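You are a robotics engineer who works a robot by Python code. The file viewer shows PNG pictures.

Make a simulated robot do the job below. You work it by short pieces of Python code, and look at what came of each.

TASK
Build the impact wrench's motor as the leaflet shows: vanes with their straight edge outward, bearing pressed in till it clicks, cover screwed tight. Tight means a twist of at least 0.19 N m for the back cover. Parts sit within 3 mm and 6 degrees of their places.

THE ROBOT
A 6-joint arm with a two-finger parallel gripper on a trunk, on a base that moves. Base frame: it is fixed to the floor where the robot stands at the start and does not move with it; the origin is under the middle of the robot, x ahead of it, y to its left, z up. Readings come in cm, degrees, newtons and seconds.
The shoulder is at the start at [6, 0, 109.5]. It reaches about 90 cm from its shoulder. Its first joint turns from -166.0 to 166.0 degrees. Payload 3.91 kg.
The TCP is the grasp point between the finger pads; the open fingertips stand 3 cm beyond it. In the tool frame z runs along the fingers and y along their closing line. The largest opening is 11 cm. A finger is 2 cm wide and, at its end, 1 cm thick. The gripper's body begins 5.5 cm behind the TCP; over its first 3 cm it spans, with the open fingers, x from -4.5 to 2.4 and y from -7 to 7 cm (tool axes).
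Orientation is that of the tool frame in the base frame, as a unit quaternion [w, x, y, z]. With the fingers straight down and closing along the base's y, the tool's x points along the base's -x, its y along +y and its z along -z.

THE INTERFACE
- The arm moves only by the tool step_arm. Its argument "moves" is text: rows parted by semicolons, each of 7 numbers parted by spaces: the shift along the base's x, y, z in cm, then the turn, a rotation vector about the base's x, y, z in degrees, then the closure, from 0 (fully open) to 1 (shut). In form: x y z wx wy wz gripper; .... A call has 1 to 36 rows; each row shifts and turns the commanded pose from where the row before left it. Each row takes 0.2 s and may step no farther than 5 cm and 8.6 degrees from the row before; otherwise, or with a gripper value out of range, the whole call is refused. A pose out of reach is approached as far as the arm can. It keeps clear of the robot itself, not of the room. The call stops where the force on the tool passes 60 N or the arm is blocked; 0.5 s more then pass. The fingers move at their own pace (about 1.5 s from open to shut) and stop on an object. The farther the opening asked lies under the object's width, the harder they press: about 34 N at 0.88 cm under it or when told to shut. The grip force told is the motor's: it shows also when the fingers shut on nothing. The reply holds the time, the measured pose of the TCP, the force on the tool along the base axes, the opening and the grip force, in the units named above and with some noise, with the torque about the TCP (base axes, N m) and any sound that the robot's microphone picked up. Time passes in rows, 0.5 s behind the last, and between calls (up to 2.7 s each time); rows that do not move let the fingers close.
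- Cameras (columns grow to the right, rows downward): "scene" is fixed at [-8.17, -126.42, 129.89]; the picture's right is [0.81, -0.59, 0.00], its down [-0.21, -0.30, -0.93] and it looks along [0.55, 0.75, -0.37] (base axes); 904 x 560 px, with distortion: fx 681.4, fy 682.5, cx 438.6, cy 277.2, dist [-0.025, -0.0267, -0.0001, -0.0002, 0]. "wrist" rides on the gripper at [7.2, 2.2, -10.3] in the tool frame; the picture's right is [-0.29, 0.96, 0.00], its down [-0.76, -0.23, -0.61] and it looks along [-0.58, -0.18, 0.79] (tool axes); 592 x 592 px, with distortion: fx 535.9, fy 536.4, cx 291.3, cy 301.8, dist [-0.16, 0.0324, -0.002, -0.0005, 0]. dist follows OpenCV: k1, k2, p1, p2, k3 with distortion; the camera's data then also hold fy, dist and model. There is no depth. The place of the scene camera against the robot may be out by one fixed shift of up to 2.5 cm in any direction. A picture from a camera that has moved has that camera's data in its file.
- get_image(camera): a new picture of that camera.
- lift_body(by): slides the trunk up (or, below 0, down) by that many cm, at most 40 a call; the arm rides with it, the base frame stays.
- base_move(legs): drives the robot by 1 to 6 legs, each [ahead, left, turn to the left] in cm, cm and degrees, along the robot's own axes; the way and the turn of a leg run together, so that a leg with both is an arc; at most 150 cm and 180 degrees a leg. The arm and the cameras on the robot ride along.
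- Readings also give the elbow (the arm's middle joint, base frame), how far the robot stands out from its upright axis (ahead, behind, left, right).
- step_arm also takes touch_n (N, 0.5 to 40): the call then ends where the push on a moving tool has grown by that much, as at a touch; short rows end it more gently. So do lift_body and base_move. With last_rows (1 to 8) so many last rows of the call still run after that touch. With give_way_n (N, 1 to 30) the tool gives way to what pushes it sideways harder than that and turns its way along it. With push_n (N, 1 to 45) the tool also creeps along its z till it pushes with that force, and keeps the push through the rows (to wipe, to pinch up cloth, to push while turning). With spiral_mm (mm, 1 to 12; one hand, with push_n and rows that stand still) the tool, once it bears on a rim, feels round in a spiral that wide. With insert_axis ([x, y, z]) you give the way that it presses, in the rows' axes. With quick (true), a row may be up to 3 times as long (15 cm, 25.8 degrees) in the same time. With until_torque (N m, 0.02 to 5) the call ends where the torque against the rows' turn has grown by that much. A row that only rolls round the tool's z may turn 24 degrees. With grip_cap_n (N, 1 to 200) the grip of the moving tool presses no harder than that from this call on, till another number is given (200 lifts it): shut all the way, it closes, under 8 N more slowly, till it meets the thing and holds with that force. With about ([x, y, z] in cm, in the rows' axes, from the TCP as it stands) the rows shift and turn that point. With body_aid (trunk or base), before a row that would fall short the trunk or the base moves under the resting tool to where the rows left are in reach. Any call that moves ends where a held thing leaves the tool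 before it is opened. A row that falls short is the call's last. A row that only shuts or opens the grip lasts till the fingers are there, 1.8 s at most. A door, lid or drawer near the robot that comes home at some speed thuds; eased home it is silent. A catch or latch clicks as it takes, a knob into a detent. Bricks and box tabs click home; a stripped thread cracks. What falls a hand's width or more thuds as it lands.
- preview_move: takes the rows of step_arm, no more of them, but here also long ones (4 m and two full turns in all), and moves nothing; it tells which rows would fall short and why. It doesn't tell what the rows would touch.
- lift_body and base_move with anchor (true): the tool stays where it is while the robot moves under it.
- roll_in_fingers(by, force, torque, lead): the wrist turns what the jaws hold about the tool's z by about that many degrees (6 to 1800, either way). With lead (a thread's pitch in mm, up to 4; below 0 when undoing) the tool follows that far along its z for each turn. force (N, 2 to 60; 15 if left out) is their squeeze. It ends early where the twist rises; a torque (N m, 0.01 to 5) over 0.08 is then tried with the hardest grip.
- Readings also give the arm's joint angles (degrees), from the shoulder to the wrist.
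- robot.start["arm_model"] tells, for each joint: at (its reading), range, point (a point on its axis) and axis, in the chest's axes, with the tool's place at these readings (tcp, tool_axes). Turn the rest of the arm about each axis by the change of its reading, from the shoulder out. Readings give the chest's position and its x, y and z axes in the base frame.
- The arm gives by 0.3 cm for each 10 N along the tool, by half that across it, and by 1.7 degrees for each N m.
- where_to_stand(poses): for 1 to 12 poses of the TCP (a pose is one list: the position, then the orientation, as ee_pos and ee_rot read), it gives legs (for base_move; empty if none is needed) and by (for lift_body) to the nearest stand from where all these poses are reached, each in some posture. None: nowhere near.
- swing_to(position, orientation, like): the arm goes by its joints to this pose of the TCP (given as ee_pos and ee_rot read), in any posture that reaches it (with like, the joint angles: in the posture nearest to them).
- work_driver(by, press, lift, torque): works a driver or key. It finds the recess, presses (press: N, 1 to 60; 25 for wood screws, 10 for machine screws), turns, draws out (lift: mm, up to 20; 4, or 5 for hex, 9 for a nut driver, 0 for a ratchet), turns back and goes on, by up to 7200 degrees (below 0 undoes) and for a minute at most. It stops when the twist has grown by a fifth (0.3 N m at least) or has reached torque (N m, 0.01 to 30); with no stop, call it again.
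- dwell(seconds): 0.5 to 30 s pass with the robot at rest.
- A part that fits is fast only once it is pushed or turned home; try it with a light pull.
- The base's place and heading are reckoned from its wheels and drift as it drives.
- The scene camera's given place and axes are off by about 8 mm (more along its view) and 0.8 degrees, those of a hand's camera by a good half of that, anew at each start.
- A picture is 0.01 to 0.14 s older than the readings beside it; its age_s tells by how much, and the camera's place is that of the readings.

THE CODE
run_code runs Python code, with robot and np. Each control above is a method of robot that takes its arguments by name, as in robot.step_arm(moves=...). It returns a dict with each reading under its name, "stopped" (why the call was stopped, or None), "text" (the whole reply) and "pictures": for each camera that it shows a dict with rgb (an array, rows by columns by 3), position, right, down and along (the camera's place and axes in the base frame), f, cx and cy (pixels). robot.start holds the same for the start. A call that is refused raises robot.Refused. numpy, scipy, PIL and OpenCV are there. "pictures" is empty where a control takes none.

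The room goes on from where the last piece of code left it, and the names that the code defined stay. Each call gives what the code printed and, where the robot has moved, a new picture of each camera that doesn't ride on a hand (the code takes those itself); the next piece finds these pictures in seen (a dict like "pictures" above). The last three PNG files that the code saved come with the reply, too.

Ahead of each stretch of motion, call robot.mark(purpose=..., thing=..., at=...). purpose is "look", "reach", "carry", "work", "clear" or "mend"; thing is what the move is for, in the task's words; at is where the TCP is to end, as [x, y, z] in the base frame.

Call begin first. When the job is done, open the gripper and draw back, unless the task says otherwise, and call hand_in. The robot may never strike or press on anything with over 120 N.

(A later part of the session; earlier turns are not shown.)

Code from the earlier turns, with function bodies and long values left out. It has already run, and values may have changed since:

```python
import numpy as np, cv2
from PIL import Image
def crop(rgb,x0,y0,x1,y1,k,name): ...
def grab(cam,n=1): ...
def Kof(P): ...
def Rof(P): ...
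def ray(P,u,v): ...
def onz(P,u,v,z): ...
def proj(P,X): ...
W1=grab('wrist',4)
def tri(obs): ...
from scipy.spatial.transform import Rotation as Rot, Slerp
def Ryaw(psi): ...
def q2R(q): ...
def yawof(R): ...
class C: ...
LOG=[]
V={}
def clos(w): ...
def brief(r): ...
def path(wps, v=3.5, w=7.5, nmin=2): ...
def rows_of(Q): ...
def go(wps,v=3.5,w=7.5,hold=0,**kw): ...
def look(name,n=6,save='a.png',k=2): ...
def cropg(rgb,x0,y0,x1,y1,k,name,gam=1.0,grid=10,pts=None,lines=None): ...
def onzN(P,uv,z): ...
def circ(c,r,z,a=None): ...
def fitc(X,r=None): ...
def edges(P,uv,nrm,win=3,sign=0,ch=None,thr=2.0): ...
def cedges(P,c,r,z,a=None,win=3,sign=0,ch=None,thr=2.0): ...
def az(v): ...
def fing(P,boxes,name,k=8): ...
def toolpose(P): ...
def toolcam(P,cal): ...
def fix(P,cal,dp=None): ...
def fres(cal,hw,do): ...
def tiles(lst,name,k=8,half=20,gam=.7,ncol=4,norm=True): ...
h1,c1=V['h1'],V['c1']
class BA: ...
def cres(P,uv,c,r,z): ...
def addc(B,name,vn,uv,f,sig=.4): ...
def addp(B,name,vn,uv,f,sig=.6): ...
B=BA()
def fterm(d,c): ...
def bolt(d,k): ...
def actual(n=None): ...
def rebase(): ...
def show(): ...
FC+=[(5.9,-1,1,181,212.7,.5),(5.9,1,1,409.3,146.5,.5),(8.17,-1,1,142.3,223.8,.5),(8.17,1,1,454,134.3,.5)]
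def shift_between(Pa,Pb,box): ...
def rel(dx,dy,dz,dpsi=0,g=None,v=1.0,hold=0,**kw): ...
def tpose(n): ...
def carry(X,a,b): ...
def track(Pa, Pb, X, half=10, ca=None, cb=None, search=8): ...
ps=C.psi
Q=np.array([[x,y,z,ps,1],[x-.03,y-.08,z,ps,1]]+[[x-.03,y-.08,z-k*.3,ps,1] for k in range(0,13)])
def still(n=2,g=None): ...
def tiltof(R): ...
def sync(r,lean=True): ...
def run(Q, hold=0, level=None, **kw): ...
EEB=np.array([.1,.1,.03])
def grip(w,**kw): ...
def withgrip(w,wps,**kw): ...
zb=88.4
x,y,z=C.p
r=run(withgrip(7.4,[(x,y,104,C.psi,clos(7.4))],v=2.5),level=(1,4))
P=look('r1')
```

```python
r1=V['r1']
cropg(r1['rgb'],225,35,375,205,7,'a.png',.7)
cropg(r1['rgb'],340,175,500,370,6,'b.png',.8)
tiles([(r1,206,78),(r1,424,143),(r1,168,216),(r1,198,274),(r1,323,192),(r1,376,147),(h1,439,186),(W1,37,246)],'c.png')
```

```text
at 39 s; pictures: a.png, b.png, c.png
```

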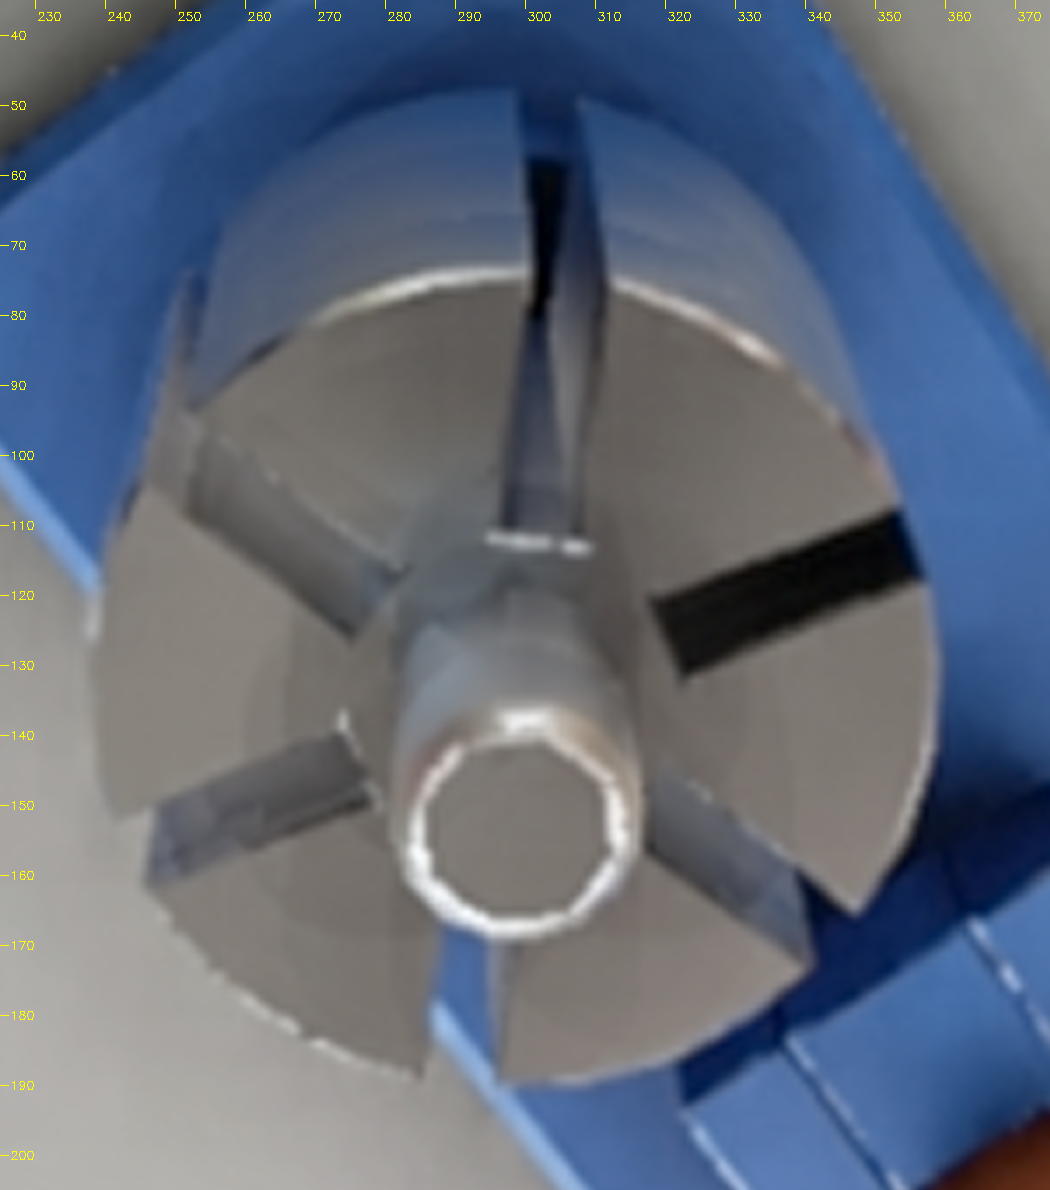

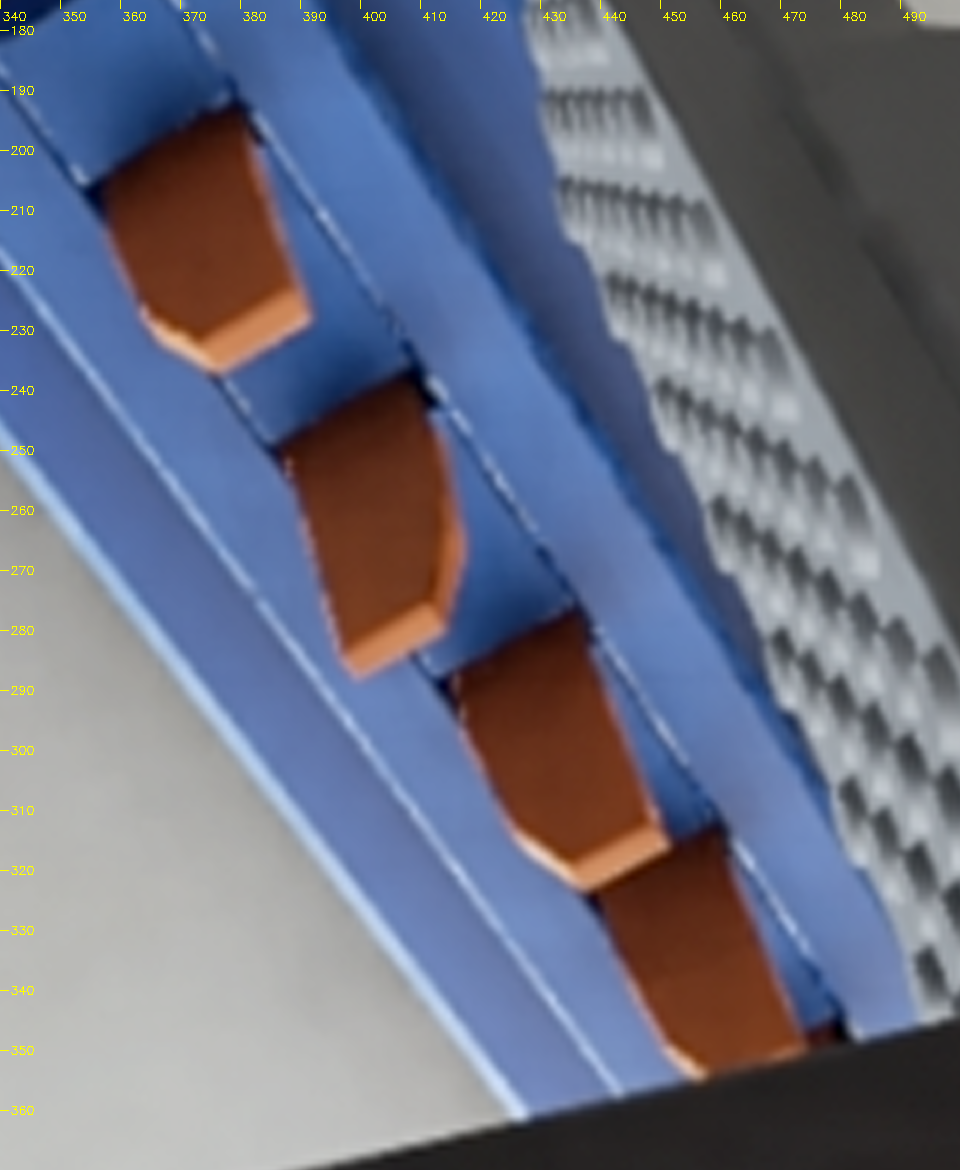

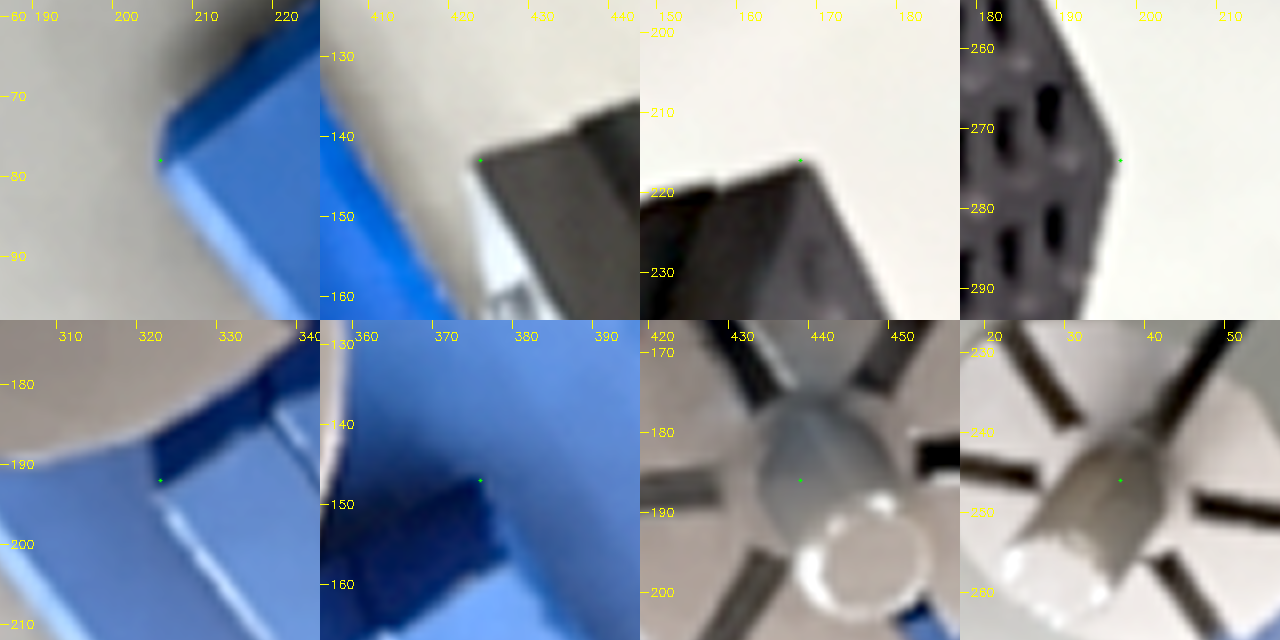

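```python
FC+=[(6.6,-1,1,168.8,215.8,.5),(6.6,1,1,422.7,142.8,.5),(6.6,-1,-1,198,274,.7)]
def newview(n,sp=.06,sr=.0008): B.view(n,sp,sr)
newview('r1')
addp(B,'rkL','r1',(205.7,79),lambda d:d['rkL'],1); addp(B,'rot','r1',(299,154.5),lambda d:d['rot'],.4)
B.par('rg',[2.15,.83,.42,1.8,4.3]); B.par('ryaw',[1.0])   # R, slot inner radius, slot width, shaft length, body length
def slotpt(c,zf,yaw,rg,k,side,outer):
    a=np.radians(yaw+60*k); e=np.array([np.cos(a),np.sin(a)]); t=np.array([-e[1],e[0]]); h=rg[2]/2
    rr=np.sqrt(rg[0]**2-h*h) if outer else rg[1]
    return np.r_[np.array(c)[:2]+e*rr+t*h*side,zf]
def assign(P,uvs,c,zf,yaw,rg):
    keys=[(k,s,o) for k in range(6) for s in(-1,1) for o in (0,1)]; U=proj(P,[slotpt(c,zf,yaw,rg,*k) for k in keys])
    return [keys[np.argmin(np.linalg.norm(U-u,axis=1))] for u in np.array(uvs)]
u1=[(317.7,120.5),(322.3,132),(353.5,107.7),(357,117.7),(296.3,111.5),(307.5,113),(300.7,75),(311.7,76.3),(275,126),(282.5,116.5),(245,104),(252,94.5),(274,139.5),(278,150),(241.5,152.5),(245.7,162),(285.5,189.3),(296,190),(347.3,165.7),(340.7,173.7)]
u2=[(453.5,181.3),(454,185.7),(470.5,179.5),(472,184.3),(429,185.3),(429,189.3),(453.3,209),(458.7,206.5),(446,173),(450,175.5),(433,194.5),(437,196.7)]
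for vn,u in (('r1',u1),('h1',u2)):
    P=fix(V[vn],B.d['cal']); zf=88.4; c0=fitc(onzN(P,[x for x in u if 1][:0] or ([u1[i] for i in (2,3,6,7,10,11,14,15,16,17,18,19)] if vn=='r1' else [u2[i] for i in (0,1,4,5,8,9,10,11)]),zf))[0]
    ks=assign(P,u,c0,zf,1,[2.15,.83,.42]); print(vn,c0,len(set(ks)),len(u))
    addp(B,'slots',vn,u,lambda d,ks=ks:[slotpt(d['rot'],d['rot'][2]-d['rg'][3],d['ryaw'][0],d['rg'],*k) for k in ks],.8)
addc(B,'rbot','r1',[(298,47.7),(285,48.7),(270,54),(309,49),(320,52.5),(332,61)],lambda d:(d['rot'][:2],d['rg'][0],d['rot'][2]-d['rg'][3]-d['rg'][4]),.7)
vt={1:[('r1',(383,230)),('h1',(456.3,242.3))],2:[('r1',(405.6,281.8)),('h1',(457.7,273.7))],3:[('r1',(443.4,317.8)),('h1',(469.5,299.7))]}
for k,ob in vt.items():
    B.par('vt%d'%k,[63+3*k,-36-k,87])
    for vn,u in ob: addp(B,'vt%d'%k,vn,u,lambda d,k=k:d['vt%d'%k],.6)
B.solve(['cal','fg','rot','rg','ryaw','vt1','vt2','vt3','d_r1','zt','hou'])
P=B.c['r1']; z=B.d['vt1'][2]
X=onzN(P,[(374,232),(376.7,237.3),(392,228),(389.3,222.5)],z); print(np.linalg.norm(X[0]-X[1]),np.linalg.norm(X[1]-X[2]),az(X[2]-X[1]))
print('shaft r',fitc(onzN(P,[(281,150),(317,150),(299,135.5)],B.d['rot'][2]-.15)))
for u in [(474.8,324.3),(475,349.5)]: print(onz(B.c['h1'],*u,z))
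```

```text
r1 [ 58.34136419 -34.29634213] 20 20
h1 [ 58.35983291 -34.35463427] 12 12
rms: fingers 0.4, rkL@w1 0.5, rkL@h1 1.0, rkL@c1 0.5, rkR@w1 1.4, rkR@h1 0.1, rot@w1 0.3, rot@h1 1.2, pc@w1 0.1, pc@h1 0.1, cylo@c1 0.3, cyli@c1 0.3, cylo@h1 0.4, cyli@h1 0.1, cylb@h1 0.4, cylb@c1 0.5, cylib@c1 0.5, bA@h1 0.3, bB@h1 0.5, bC@c1 0.2, bB@h2 0.2, bC@c2 0.3, bC@c4 0.1, pin@h1 0.1, pin@h2 0.4, rkR@h2 0.6, rim@h1 0.1, rim@h2 0.2, ho@h2 0.2, hb@h2 0.5, hi@h2 0.3, hib@h2 0.2, len 0.3, pin@h3 0.9, bB@h3 0.7, rim@h3 0.3, pin@h4 0.4, bB@h4 0.5, rim@h4 0.9, rkL@r1 0.3, rot@r1 0.8, slots@r1 0.5, slots@h1 0.7, rbot@r1 0.6, vt1@r1 0.1, vt1@h1 0.2, vt2@r1 0.1, vt2@h1 0.1, vt3@r1 0.1, vt3@h1 0.3, pr_cal 0.8, pr_fg 1.1, pr_d_w1 0.5, pr_d_h1 0.5, pr_d_c1 0.7, pr_d_h2 1.2, pr_d_c2 0.3, pr_d_c4 0.1, pr_d_h3 0.4, pr_d_h4 0.5, pr_d_r1 0.2
cal [-0.7933 -0.5276  0.7404 -0.0013  0.002  -0.0089] +- [0.0365 0.0194 0.053  0.0017 0.0012 0.0009]
fg [0.9734 0.1844 2.9999] +- [0.0079 0.0351 0.01  ]
rot [ 58.3471 -34.3191  90.2129] +- [0.0556 0.0399 0.1129]
rg [2.1664 0.8643 0.4012 1.7801 4.6335] +- [0.0156 0.011  0.0135 0.0461 0.1196]
ryaw [1.2491] +- [0.2295]
vt1 [ 64.2071 -35.6852  86.9373] +- [0.1303 0.0665 0.2232]
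vt2 [ 66.8665 -36.937   87.0691] +- [0.1576 0.0771 0.2279]
vt3 [ 70.0166 -37.3285  86.9182] +- [0.1997 0.0854 0.2458]
d_r1 [ 0.0057 -0.0099  0.0315 -0.0002 -0.     -0.    ] +- [0.0395 0.036  0.0543 0.0008 0.0008 0.0008]
zt [82.0783] +- [0.0941]
hou [ 43.8621 -38.7209  96.4405   3.0379] +- [0.0396 0.0332 0.093  0.0123]
0.29963001537163547 0.7772075049245882 75.19651233992403
shaft r (array([ 58.35950955, -34.33761299]), np.float64(0.6062159668675402), np.float64(2.657873920952625e-13))
[ 72.81708692 -38.13267948  86.9373415 ]
[ 75.61166276 -39.40599044  86.9373415 ]
at 39 s; pictures: none, as the robot has not moved
```

```python
robot.mark(purpose='reach',thing='rotor',at=[58.35,-34.32,91.75])
p,R=tpose('r1'); tgt=np.r_[B.d['rot'][:2],91.75]-3*np.r_[R[:2,2],0]; dlt=tgt-p; print(dlt)
x,y,z=C.p+dlt
C.g0=C.g
Q=path([(x,y,z+2.2,C.psi,C.g),(x,y,z,C.psi,C.g)],v=1.5); Q[1:,4]=clos(3.6)
r=run(Q,touch_n=5); show(); P=look('r2')
```

```text
[ 0.06380444 -0.05649658 -5.74845299]
t 41.9 pos [58.52, -34.18, 91.83] cmd [ 58.39 -34.43  91.75] yaw -34.08/-34.00 z [-2.0e-04  6.3e-03 -1.0e+00] F [-0.9, 0.4, -1.1] T [0.0, 0.02, 0.0] open 3.6 gf 0.0 stop None
    joint angles: [7.2, 43.2, 0.0, 91.2, 0.5, 45.7, 26.6] | joints allow a turn about the tool's z of: [140.0, -200.0] | trunk travel left (down, up): [-53.5, 5.5]
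actual [ 58.407 -34.182  91.825] -34.02 [-0.0011  0.0052 -1.    ] err [0.013 0.245 0.073] -0.02
r2 cam [ 53.66 -28.38 102.16] in tool [  7.31   2.13 -10.29] vs cmd [  7.31   2.37 -10.41]
at 42 s; pictures: scene, a.png
```

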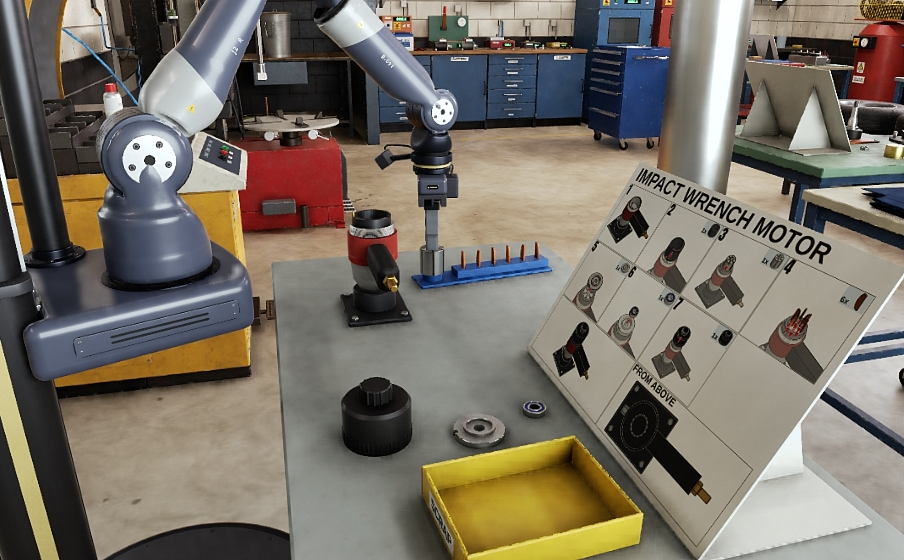

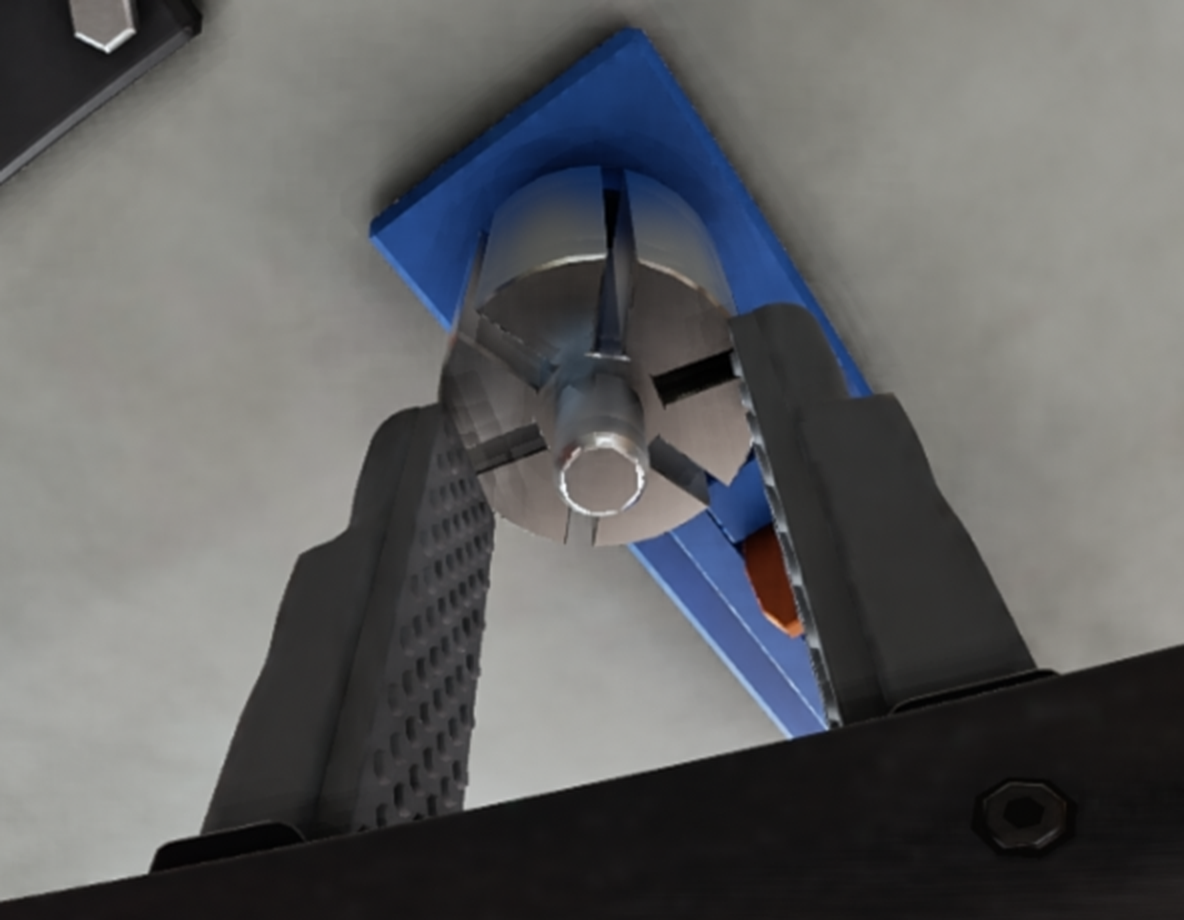

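```python
r2=V['r2']; newview('r2')
def rotor_lines(c,zf,yaw,rg):
    L=[]
    for k in range(6):
        L.append([slotpt(c,zf,yaw,rg,k,s,o) for s,o in((-1,1),(-1,0),(1,0),(1,1))])
        L.append(circ(c,rg[0],zf,np.linspace(yaw+60*k+5.3,yaw+60*k+54.7,8)))
    L.append(circ(c,.5,zf+rg[3]))
    return L
u3=[(326.3,188),(332,204),(296.3,177),(312.5,178.5),(304,128),(317.5,129.5),(283,272),(297,273.5),(354,252.5),(364.5,242.5),(269,211.5),(273.5,224.5)]
d=B.d;P=fix(r2,d['cal']); ks=assign(P,u3,d['rot'][:2]+[0,.1],d['rot'][2]-d['rg'][3],d['ryaw'][0],d['rg'])
addp(B,'slots','r2',u3,lambda d,ks=ks:[slotpt(d['rot'],d['rot'][2]-d['rg'][3],d['ryaw'][0],d['rg'],*k) for k in ks],1.2)
addp(B,'rot','r2',(300.5,240),lambda d:d['rot'],.7); addp(B,'rkL','r2',(184.5,118.5),lambda d:d['rkL'],1.2)
B.solve(['cal','rot','rg','ryaw','d_r2']); d=B.d;P=B.c['r2']
cropg(P['rgb'],200,70,400,290,5,'a.png',.7,lines=[proj(P,l) for l in rotor_lines(d['rot'],d['rot'][2]-d['rg'][3],d['ryaw'][0],d['rg'])])
p,R=tpose('r2'); print(p,'shaft top in tool',R.T@(d['rot']-p))
```

```text
rms: fingers 0.4, rkL@w1 0.5, rkL@h1 1.1, rkL@c1 0.7, rkR@w1 1.4, rkR@h1 0.1, rot@w1 0.3, rot@h1 1.1, pc@w1 0.2, pc@h1 0.1, cylo@c1 0.3, cyli@c1 0.3, cylo@h1 0.4, cyli@h1 0.2, cylb@h1 0.4, cylb@c1 0.5, cylib@c1 0.5, bA@h1 0.3, bB@h1 0.5, bC@c1 0.1, bB@h2 0.3, bC@c2 0.3, bC@c4 0.1, pin@h1 0.1, pin@h2 0.4, rkR@h2 0.6, rim@h1 0.1, rim@h2 0.2, ho@h2 0.2, hb@h2 0.5, hi@h2 0.3, hib@h2 0.2, len 0.3, pin@h3 0.9, bB@h3 0.7, rim@h3 0.3, pin@h4 0.5, bB@h4 0.5, rim@h4 0.9, rkL@r1 0.1, rot@r1 0.9, slots@r1 0.5, slots@h1 0.7, rbot@r1 0.6, vt1@r1 0.1, vt1@h1 0.1, vt2@r1 0.0, vt2@h1 0.1, vt3@r1 0.1, vt3@h1 0.2, slots@r2 0.7, rot@r2 0.5, rkL@r2 0.4, pr_cal 0.8, pr_fg 1.1, pr_d_w1 0.5, pr_d_h1 0.5, pr_d_c1 0.8, pr_d_h2 1.2, pr_d_c2 0.3, pr_d_c4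 0.1, pr_d_h3 0.4, pr_d_h4 0.5, pr_d_r1 0.2, pr_d_r2 0.5
cal [-0.7947 -0.5319  0.7358 -0.0016  0.0017 -0.0088] +- [0.0356 0.0188 0.0531 0.0017 0.0011 0.0009]
rot [ 58.3712 -34.3103  90.161 ] +- [0.0503 0.0388 0.1025]
rg [2.173  0.8612 0.4062 1.7804 4.6406] +- [0.0148 0.0095 0.0117 0.0337 0.1166]
ryaw [1.3418] +- [0.2015]
d_r2 [-0.035  -0.0521  0.0242 -0.      0.0001 -0.0001] +- [0.0373 0.0396 0.0514 0.0008 0.0008 0.0008]
[ 58.37206269 -34.23375494  91.84875669] shaft top in tool [-0.04867687 -0.06999195  1.68733607]
at 42 s; pictures: a.png
```

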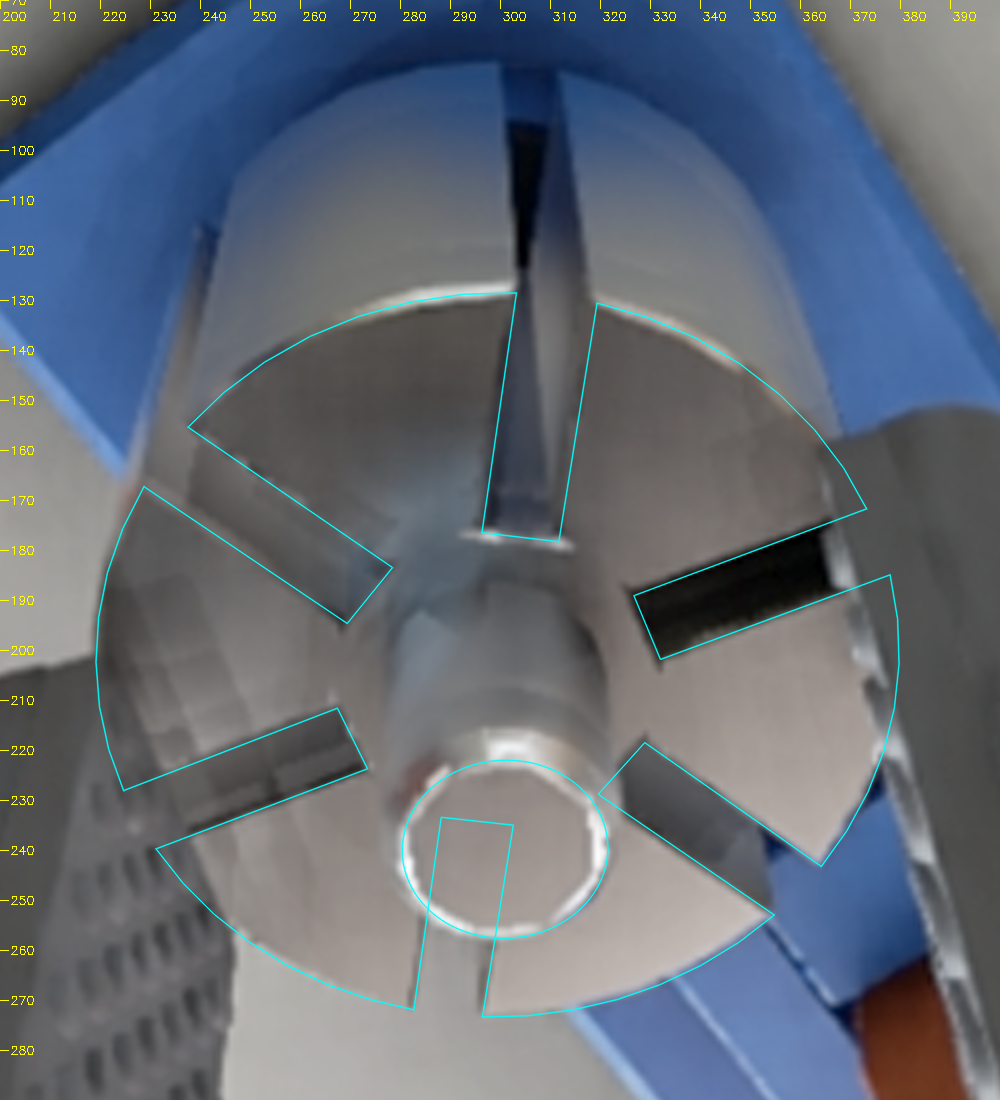

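```python
r=grip(None); P=look('r3',save=None)
robot.mark(purpose='carry',thing='rotor',at=[43.86,-38.72,108.9])
x,y,z=C.p
r=go([(x,y,z+2.6,C.psi,1)],v=1.2,touch_n=15)
if not r['stopped']:
    go([(x-.6,y-.2,z+8,C.psi+.5,1),(52,-36.3,108.3,-30,1),(43.72,-38.75,108.9,-27.2,1)],v=3)
show(); P=look('h7')
```

```text
t 42.6 pos [58.52, -34.19, 91.8] cmd [ 58.39 -34.43  91.75] yaw -34.08/-34.00 z [-0.0027  0.005  -1.    ] F [-0.5, 0.3, -0.4] T [-0.01, 0.01, 0.01] open 1.14 gf 34.0 stop None
    mean force: [-0.48, -0.19, 0.17] | joint angles: [7.3, 43.3, 0.0, 91.1, 0.4, 45.7, 26.5] | joints allow a turn about the tool's z of: [140.0, -200.0] | trunk travel left (down, up): [-53.5, 5.5]
r3 cam [ 53.67 -28.49 102.11] in tool [  7.26   2.03 -10.27] vs cmd [  7.24   2.28 -10.36]
t 44.3 pos [58.53, -34.17, 94.38] cmd [ 58.39 -34.43  94.35] yaw -33.97/-34.00 z [-0.0027  0.005  -1.    ] F [-0.1, -0.6, -4.1] T [-0.01, 0.04, 0.0] open 1.13 gf 34.2 stop None
    joint angles: [7.2, 40.3, 0.0, 90.7, 0.4, 49.1, 26.6] | joints allow a turn about the tool's z of: [140.0, -200.0] | trunk travel left (down, up): [-53.5, 5.5]
t 46.8 pos [43.81, -38.62, 108.95] cmd [ 43.72 -38.75 108.9 ] yaw -27.29/-27.20 z [ 0.0014  0.0058 -1.    ] F [0.1, 0.4, -4.9] T [-0.01, -0.01, -0.01] open 1.13 gf 34.2 stop None
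    joint angles: [18.8, 7.6, 0.0, 106.5, 0.5, 66.0, 8.4] | joints allow a turn about the tool's z of: [160.0, -180.0] | trunk travel left (down, up): [-53.5, 5.5]
actual [ 43.821 -38.696 108.864] -27.37 [ 0.0015  0.0085 -1.    ] err [ 0.101  0.054 -0.036] -0.17
h7 cam [ 38.4  -33.52 119.2 ] in tool [  7.16   2.11 -10.23] vs cmd [  7.12   2.22 -10.3 ]
at 47 s; pictures: scene, a.png
```

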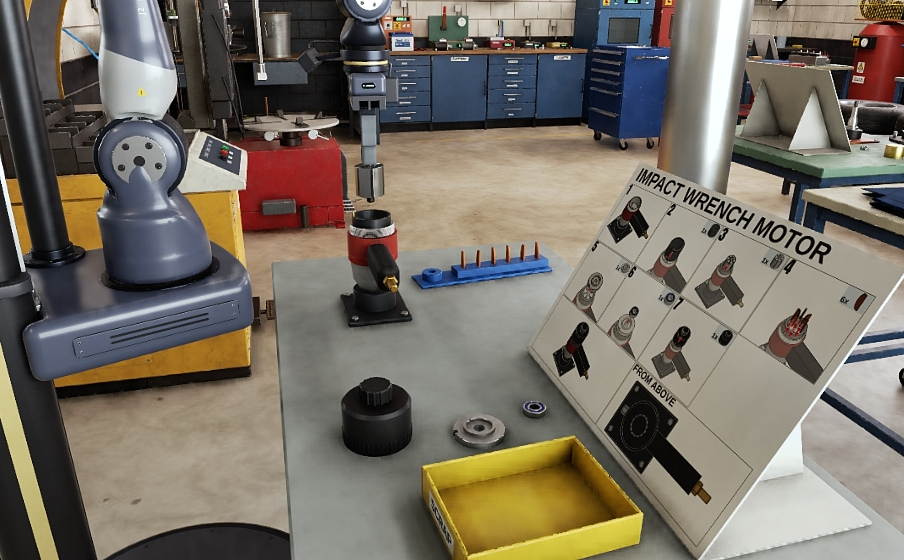

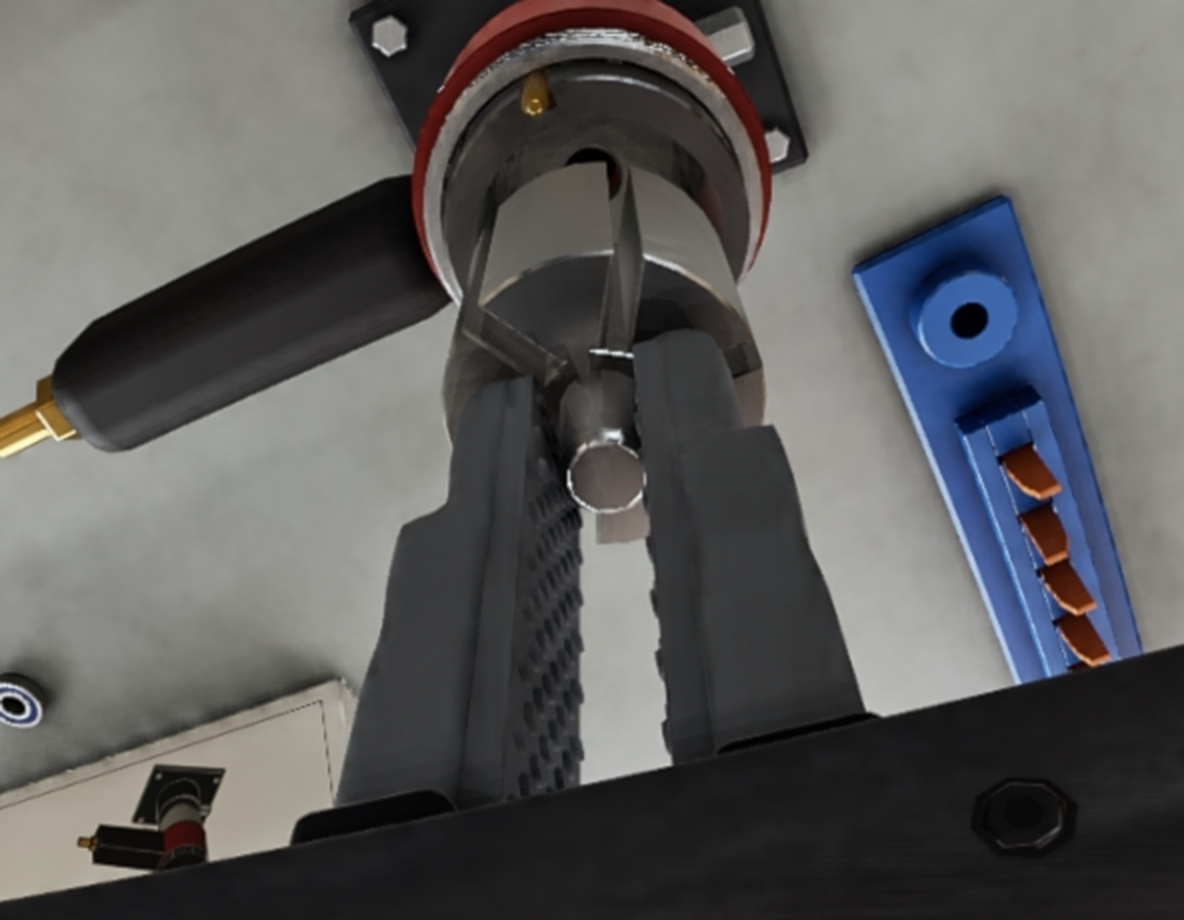

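```python
h7=V['h7'];h6=V['h6'];h5=V['h5']
cropg(h7['rgb'],200,0,400,275,4.5,'a.png',.6)
cropg(h6['rgb'],160,10,440,240,4.5,'b.png',.6)
S=grab('scene',6); cropg(S['rgb'],335,140,410,260,9,'c.png',.8)
```

```text
at 47 s; pictures: a.png, b.png, c.png
```

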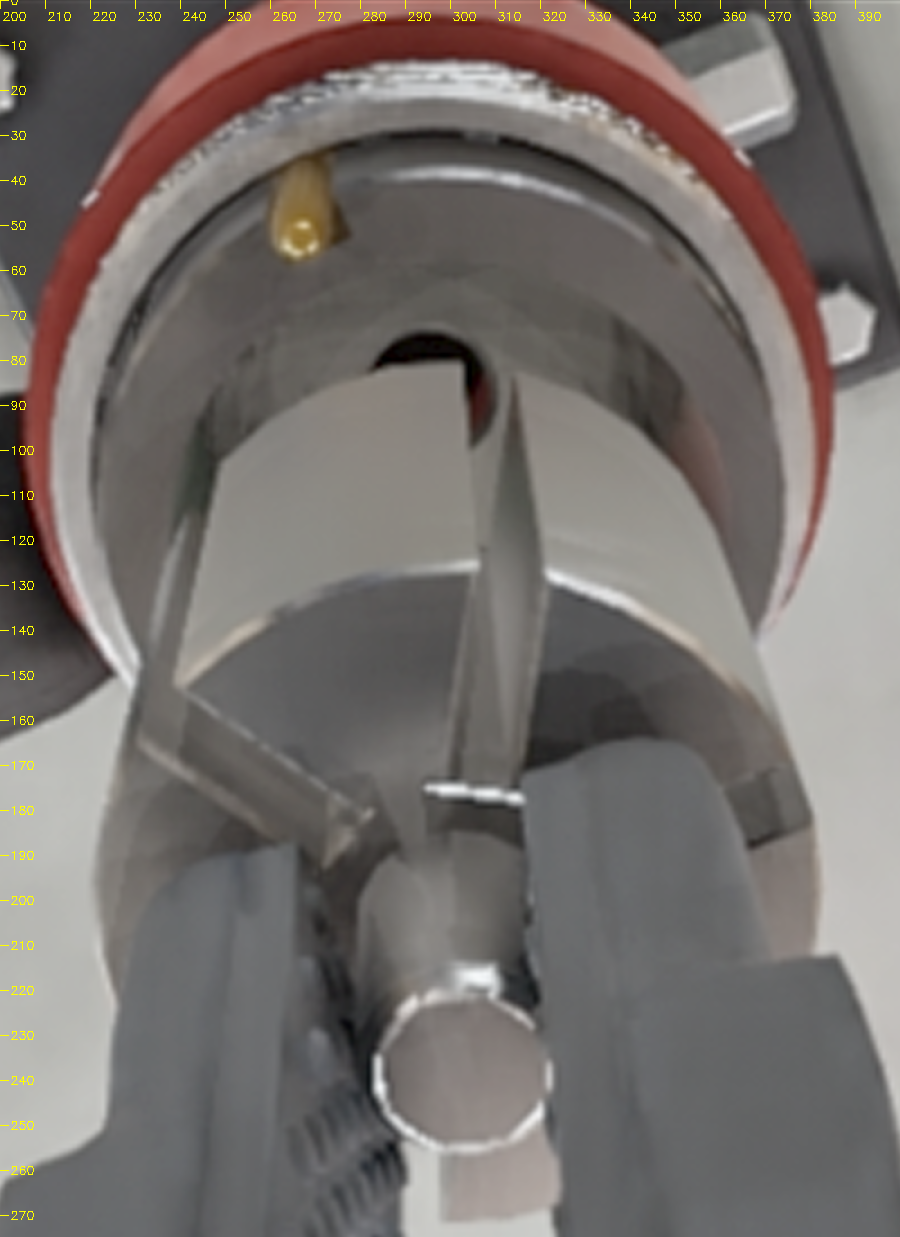

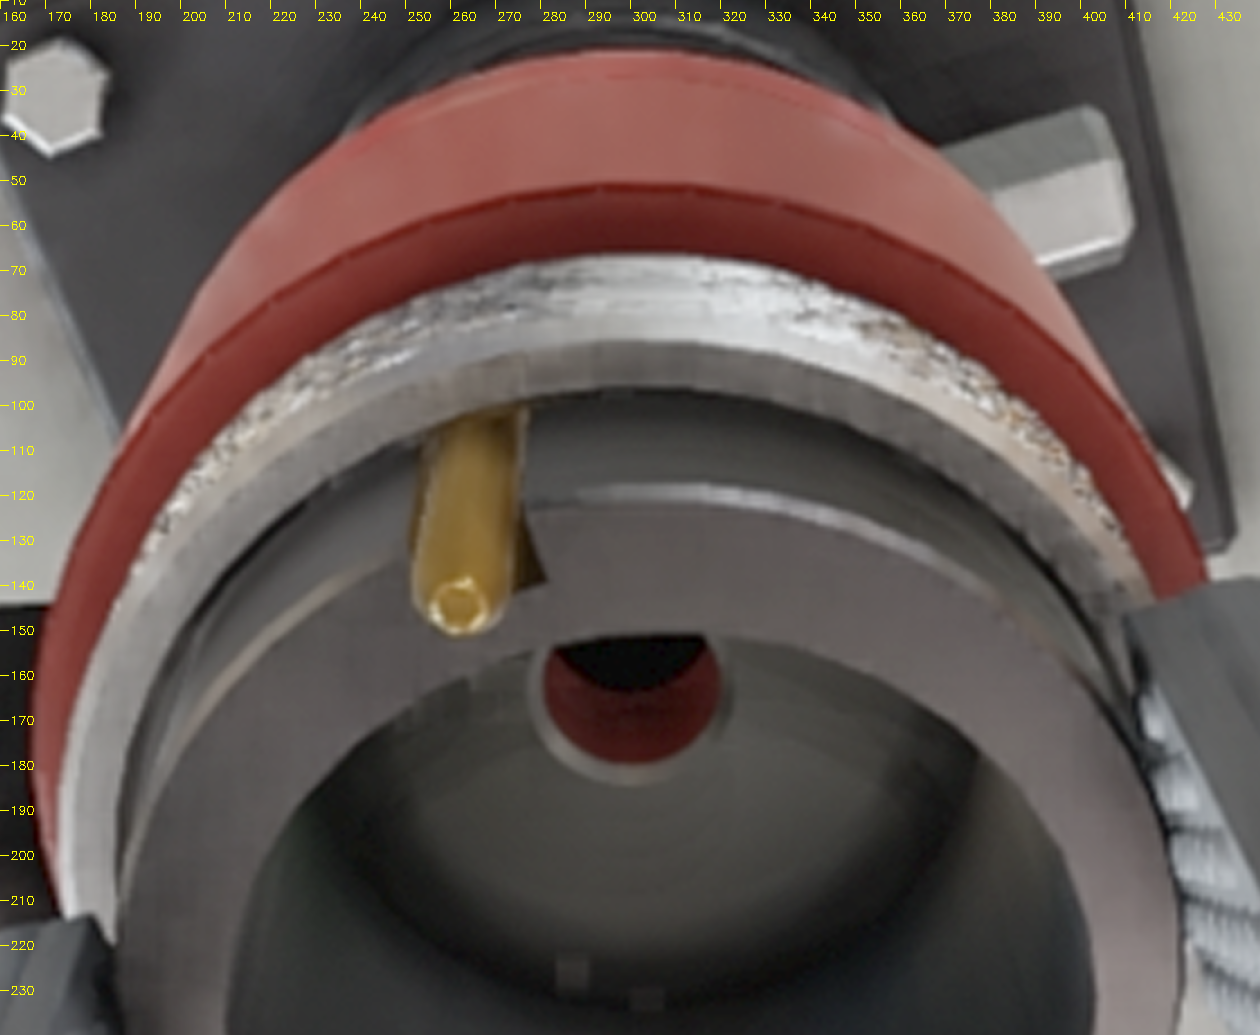

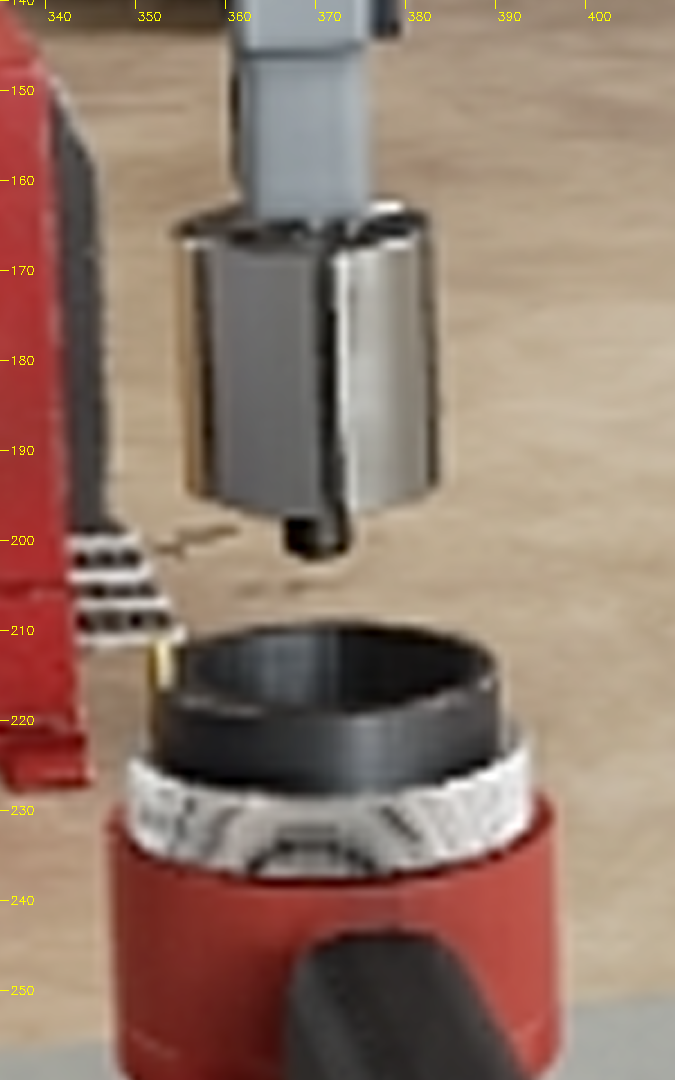

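```python
RED=[1,-.5,-.5]
newview('h6');newview('h7');newview('h5'); d=B.d
addp(B,'pin','h6',(262,144),lambda d:d['pin'],.6); addp(B,'pin','h7',(266.7,52.3),lambda d:d['pin'],.5); addp(B,'pin','h5',(269.7,99),lambda d:d['pin'],1)
for vn,ref in (('h5','h4'),('h6','h4'),('h7','h3')):
    u,s_=track(V[ref],V[vn],bolt(d,2),12,B.c[ref],fix(V[vn],d['cal'])); print(vn,u,s_); addp(B,'bB',vn,u,lambda d:bolt(d,2),.5)
addp(B,'rkL','h7',(425.7,136),lambda d:d['rkL'],1); addp(B,'rkR','h7',(504.5,100),lambda d:d['rkR'],1.2)
B.solve([],False); d=B.d
# red sleeve: top outer circle
P=B.c['h6']
for z in (95,95.3,95.6):
    print(z,fitc(onzN(P,[(167,165),(178,120),(206,88.5),(255,58),(302,50.5),(352,61),(394,86),(423,124)],z)),fitc(onzN(B.c['h7'],[(204.5,95),(211,60),(235,27),(293,2.5),(350,22),(376,53),(385,88)],z))[:2])
```

```text
h5 [183.03693213  28.26567432] 0.96819025
h6 [172.26025118  32.10700528] 0.96718043
h7 [194.37870086  18.3192283 ] 0.9727241
95 (array([ 43.92770045, -38.78961172]), np.float64(3.9615000994013565), np.float64(0.008116599037456318)) (array([ 43.88420349, -38.78113746]), np.float64(3.9284579963745987))
95.3 (array([ 43.81166891, -38.6978503 ]), np.float64(3.879450166436119), np.float64(0.007979732624785463)) (array([ 43.81951143, -38.72469901]), np.float64(3.87823161335041))
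95.6 (array([ 43.69563429, -38.60608681]), np.float64(3.7973984468571045), np.float64(0.007842023696051692)) (array([ 43.75481923, -38.66826063]), np.float64(3.828005215258254))
at 47 s; pictures: none, as the robot has not moved
```

```python
B.par('red',[3.89,95.25]); B.par('hole',[43.85,-38.72,93.4,.63])
def rededges(vn,P,rng_lum,rng_red):
    d=B.d if 'red' in B.d else B.x0; c=d['hou'][:2]; r_,z=d['red']; ca=az(P['position'][:2]-c)
    a1=cedges(P,c,r_,z,a=ca+np.array(rng_lum,float),win=3,sign=1,ch=[.2,.4,.4],thr=3)
    a2=cedges(P,c,r_,z,a=ca+np.array(rng_red,float),win=3,sign=-1,ch=RED,thr=5) if len(rng_red) else np.zeros((0,2))
    return np.r_[a1,a2]
def robustc(P,E,c,r_,z,tol=1.2):
    cc,rr,e=fitc(onzN(P,E,z),r_); res=cres(P,E,cc,r_,z); return E[np.abs(res-np.median(res))<tol]
ims=[]
for vn in ('h1','h2','h3','h4','h5','h6','h7'):
    P=B.c[vn]; E=rededges(vn,P,np.arange(-45,46,3),np.r_[-95:-68:3,70:96:3]); E=robustc(P,E,B.d['hou'],*B.x0['red']); print(vn,len(E))
    addc(B,'red',vn,E,lambda d:(d['hou'][:2],d['red'][0],d['red'][1]),.5)
    ims.append(cropg(P['rgb'],150,0,450,220,1.5,None,.8,0,pts=E))
Image.fromarray(np.vstack([np.hstack(ims[:3]),np.hstack(ims[3:6]),np.hstack([ims[6]]*3)])).save('a.png')
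hf=lambda d:(d['hole'][:2],d['hole'][3],d['hole'][2])
addc(B,'hole','h1',[(246,68),(258,80.3),(270.5,68),(249.5,77),(267,76.5),(258,56.5)],hf,.7)
addc(B,'hole','h6',[(280.5,163),(286,174),(300,179.7),(314,174),(320,162)],hf,.5)
addc(B,'hole','h7',[(283,80.5),(288,76),(295,74),(303,76.5),(308.5,83),(310,89),(306,96.5)],hf,.7)
B.solve(['cal','hou','red','hole','pin','d_h7']); d=B.d; P=B.c['h7']; p,R=tpose('h7'); print('tcp',p,R[:,2])
zs=p[2]-1.66; zf=zs-1.78; zb=zf-4.4
print('shaft top',onz(P,302.7,238.3,zs))
print('face',fitc(onzN(P,[(221.3,195),(238.5,151.5),(260,137.5),(290,127),(306,126),(321,127.5),(345,138),(365,155),(382,195),(310,271)],zf)))
for zb in (zf-4.3,zf-4.4,zf-4.5,zf-4.6): print('bottom',fitc(onzN(P,[(248.5,102.5),(262,91.5),(283,82),(303,80.3),(314.5,82),(330,88),(345,97.5)],zb),2.19))
```

```text
h1 32
h2 49
h3 48
h4 47
h5 47
h6 40
h7 44
rms: fingers 0.4, rkL@w1 0.5, rkL@h1 0.9, rkL@c1 0.9, rkR@w1 1.6, rkR@h1 0.2, rot@w1 0.4, rot@h1 1.1, pc@w1 0.2, pc@h1 0.1, cylo@c1 0.3, cyli@c1 0.3, cylo@h1 0.4, cyli@h1 0.2, cylb@h1 0.4, cylb@c1 0.5, cylib@c1 0.5, bA@h1 0.4, bB@h1 0.6, bC@c1 0.1, bB@h2 0.2, bC@c2 0.2, bC@c4 0.1, pin@h1 0.5, pin@h2 0.5, rkR@h2 0.5, rim@h1 0.1, rim@h2 0.2, ho@h2 0.2, hb@h2 0.5, hi@h2 0.2, hib@h2 0.2, len 0.3, pin@h3 0.7, bB@h3 0.5, rim@h3 0.3, pin@h4 0.7, bB@h4 0.8, rim@h4 0.9, rkL@r1 0.2, rot@r1 1.0, slots@r1 0.5, slots@h1 0.7, rbot@r1 0.6, vt1@r1 0.1, vt1@h1 0.1, vt2@r1 0.0, vt2@h1 0.1, vt3@r1 0.1, vt3@h1 0.2, slots@r2 0.7, rot@r2 0.5, rkL@r2 0.5, pin@h6 0.2, pin@h7 0.7, pin@h5 0.3, bB@h5 0.3, bB@h6 0.3, bB@h7 0.3, rkL@h7 0.6, rkR@h7 0.3, red@h1 0.2, red@h2 0.2, red@h3 0.1, red@h4 0.2, red@h5 0.2, red@h6 0.2, red@h7 0.2, hole@h1 0.5, hole@h6 0.3, hole@h7 0.7, pr_cal 0.8, pr_fg 1.1, pr_d_w1 0.5, pr_d_h1 0.5, pr_d_c1 0.8, pr_d_h2 1.1, pr_d_c2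 0.3, pr_d_c4 0.1, pr_d_h3 0.4, pr_d_h4 0.6, pr_d_r1 0.2, pr_d_r2 0.5, pr_d_h6 0.4, pr_d_h7 0.5, pr_d_h5 0.7
cal [-0.8068 -0.5385  0.7349 -0.0025  0.0016 -0.0089] +- [0.0345 0.0179 0.0525 0.0016 0.0011 0.0008]
hou [ 43.8387 -38.702   96.4905   3.0322] +- [0.0333 0.0287 0.0807 0.0108]
red [ 3.8912 95.2087] +- [0.0133 0.0812]
hole [ 43.8779 -38.7162  93.1747   0.6383] +- [0.0498 0.0441 0.1635 0.0112]
pin [ 41.1981 -37.6318  98.6078] +- [0.0356 0.0349 0.1209]
d_h7 [-0.0539 -0.0024  0.0398  0.      0.0003  0.0001] +- [0.0288 0.0273 0.0509 0.0007 0.0008 0.0008]
tcp [ 43.76707653 -38.69824032 108.90352141] [ 0.00127996  0.00858919 -0.99996229]
shaft top [ 43.76171096 -38.6926753  107.24352141]
face (array([ 43.76697744, -38.67372666]), np.float64(2.164635924232436), np.float64(0.010960714089137014))
bottom (array([ 43.75933529, -38.63550744]), 2.19, np.float64(0.008363432134159687))
bottom (array([ 43.77695576, -38.65210408]), 2.19, np.float64(0.008084791238657019))
bottom (array([ 43.79481706, -38.66847956]), 2.19, np.float64(0.007146832659774116))
bottom (array([ 43.81290364, -38.68461944]), 2.19, np.float64(0.005856577217230985))
at 47 s; pictures: a.png
```

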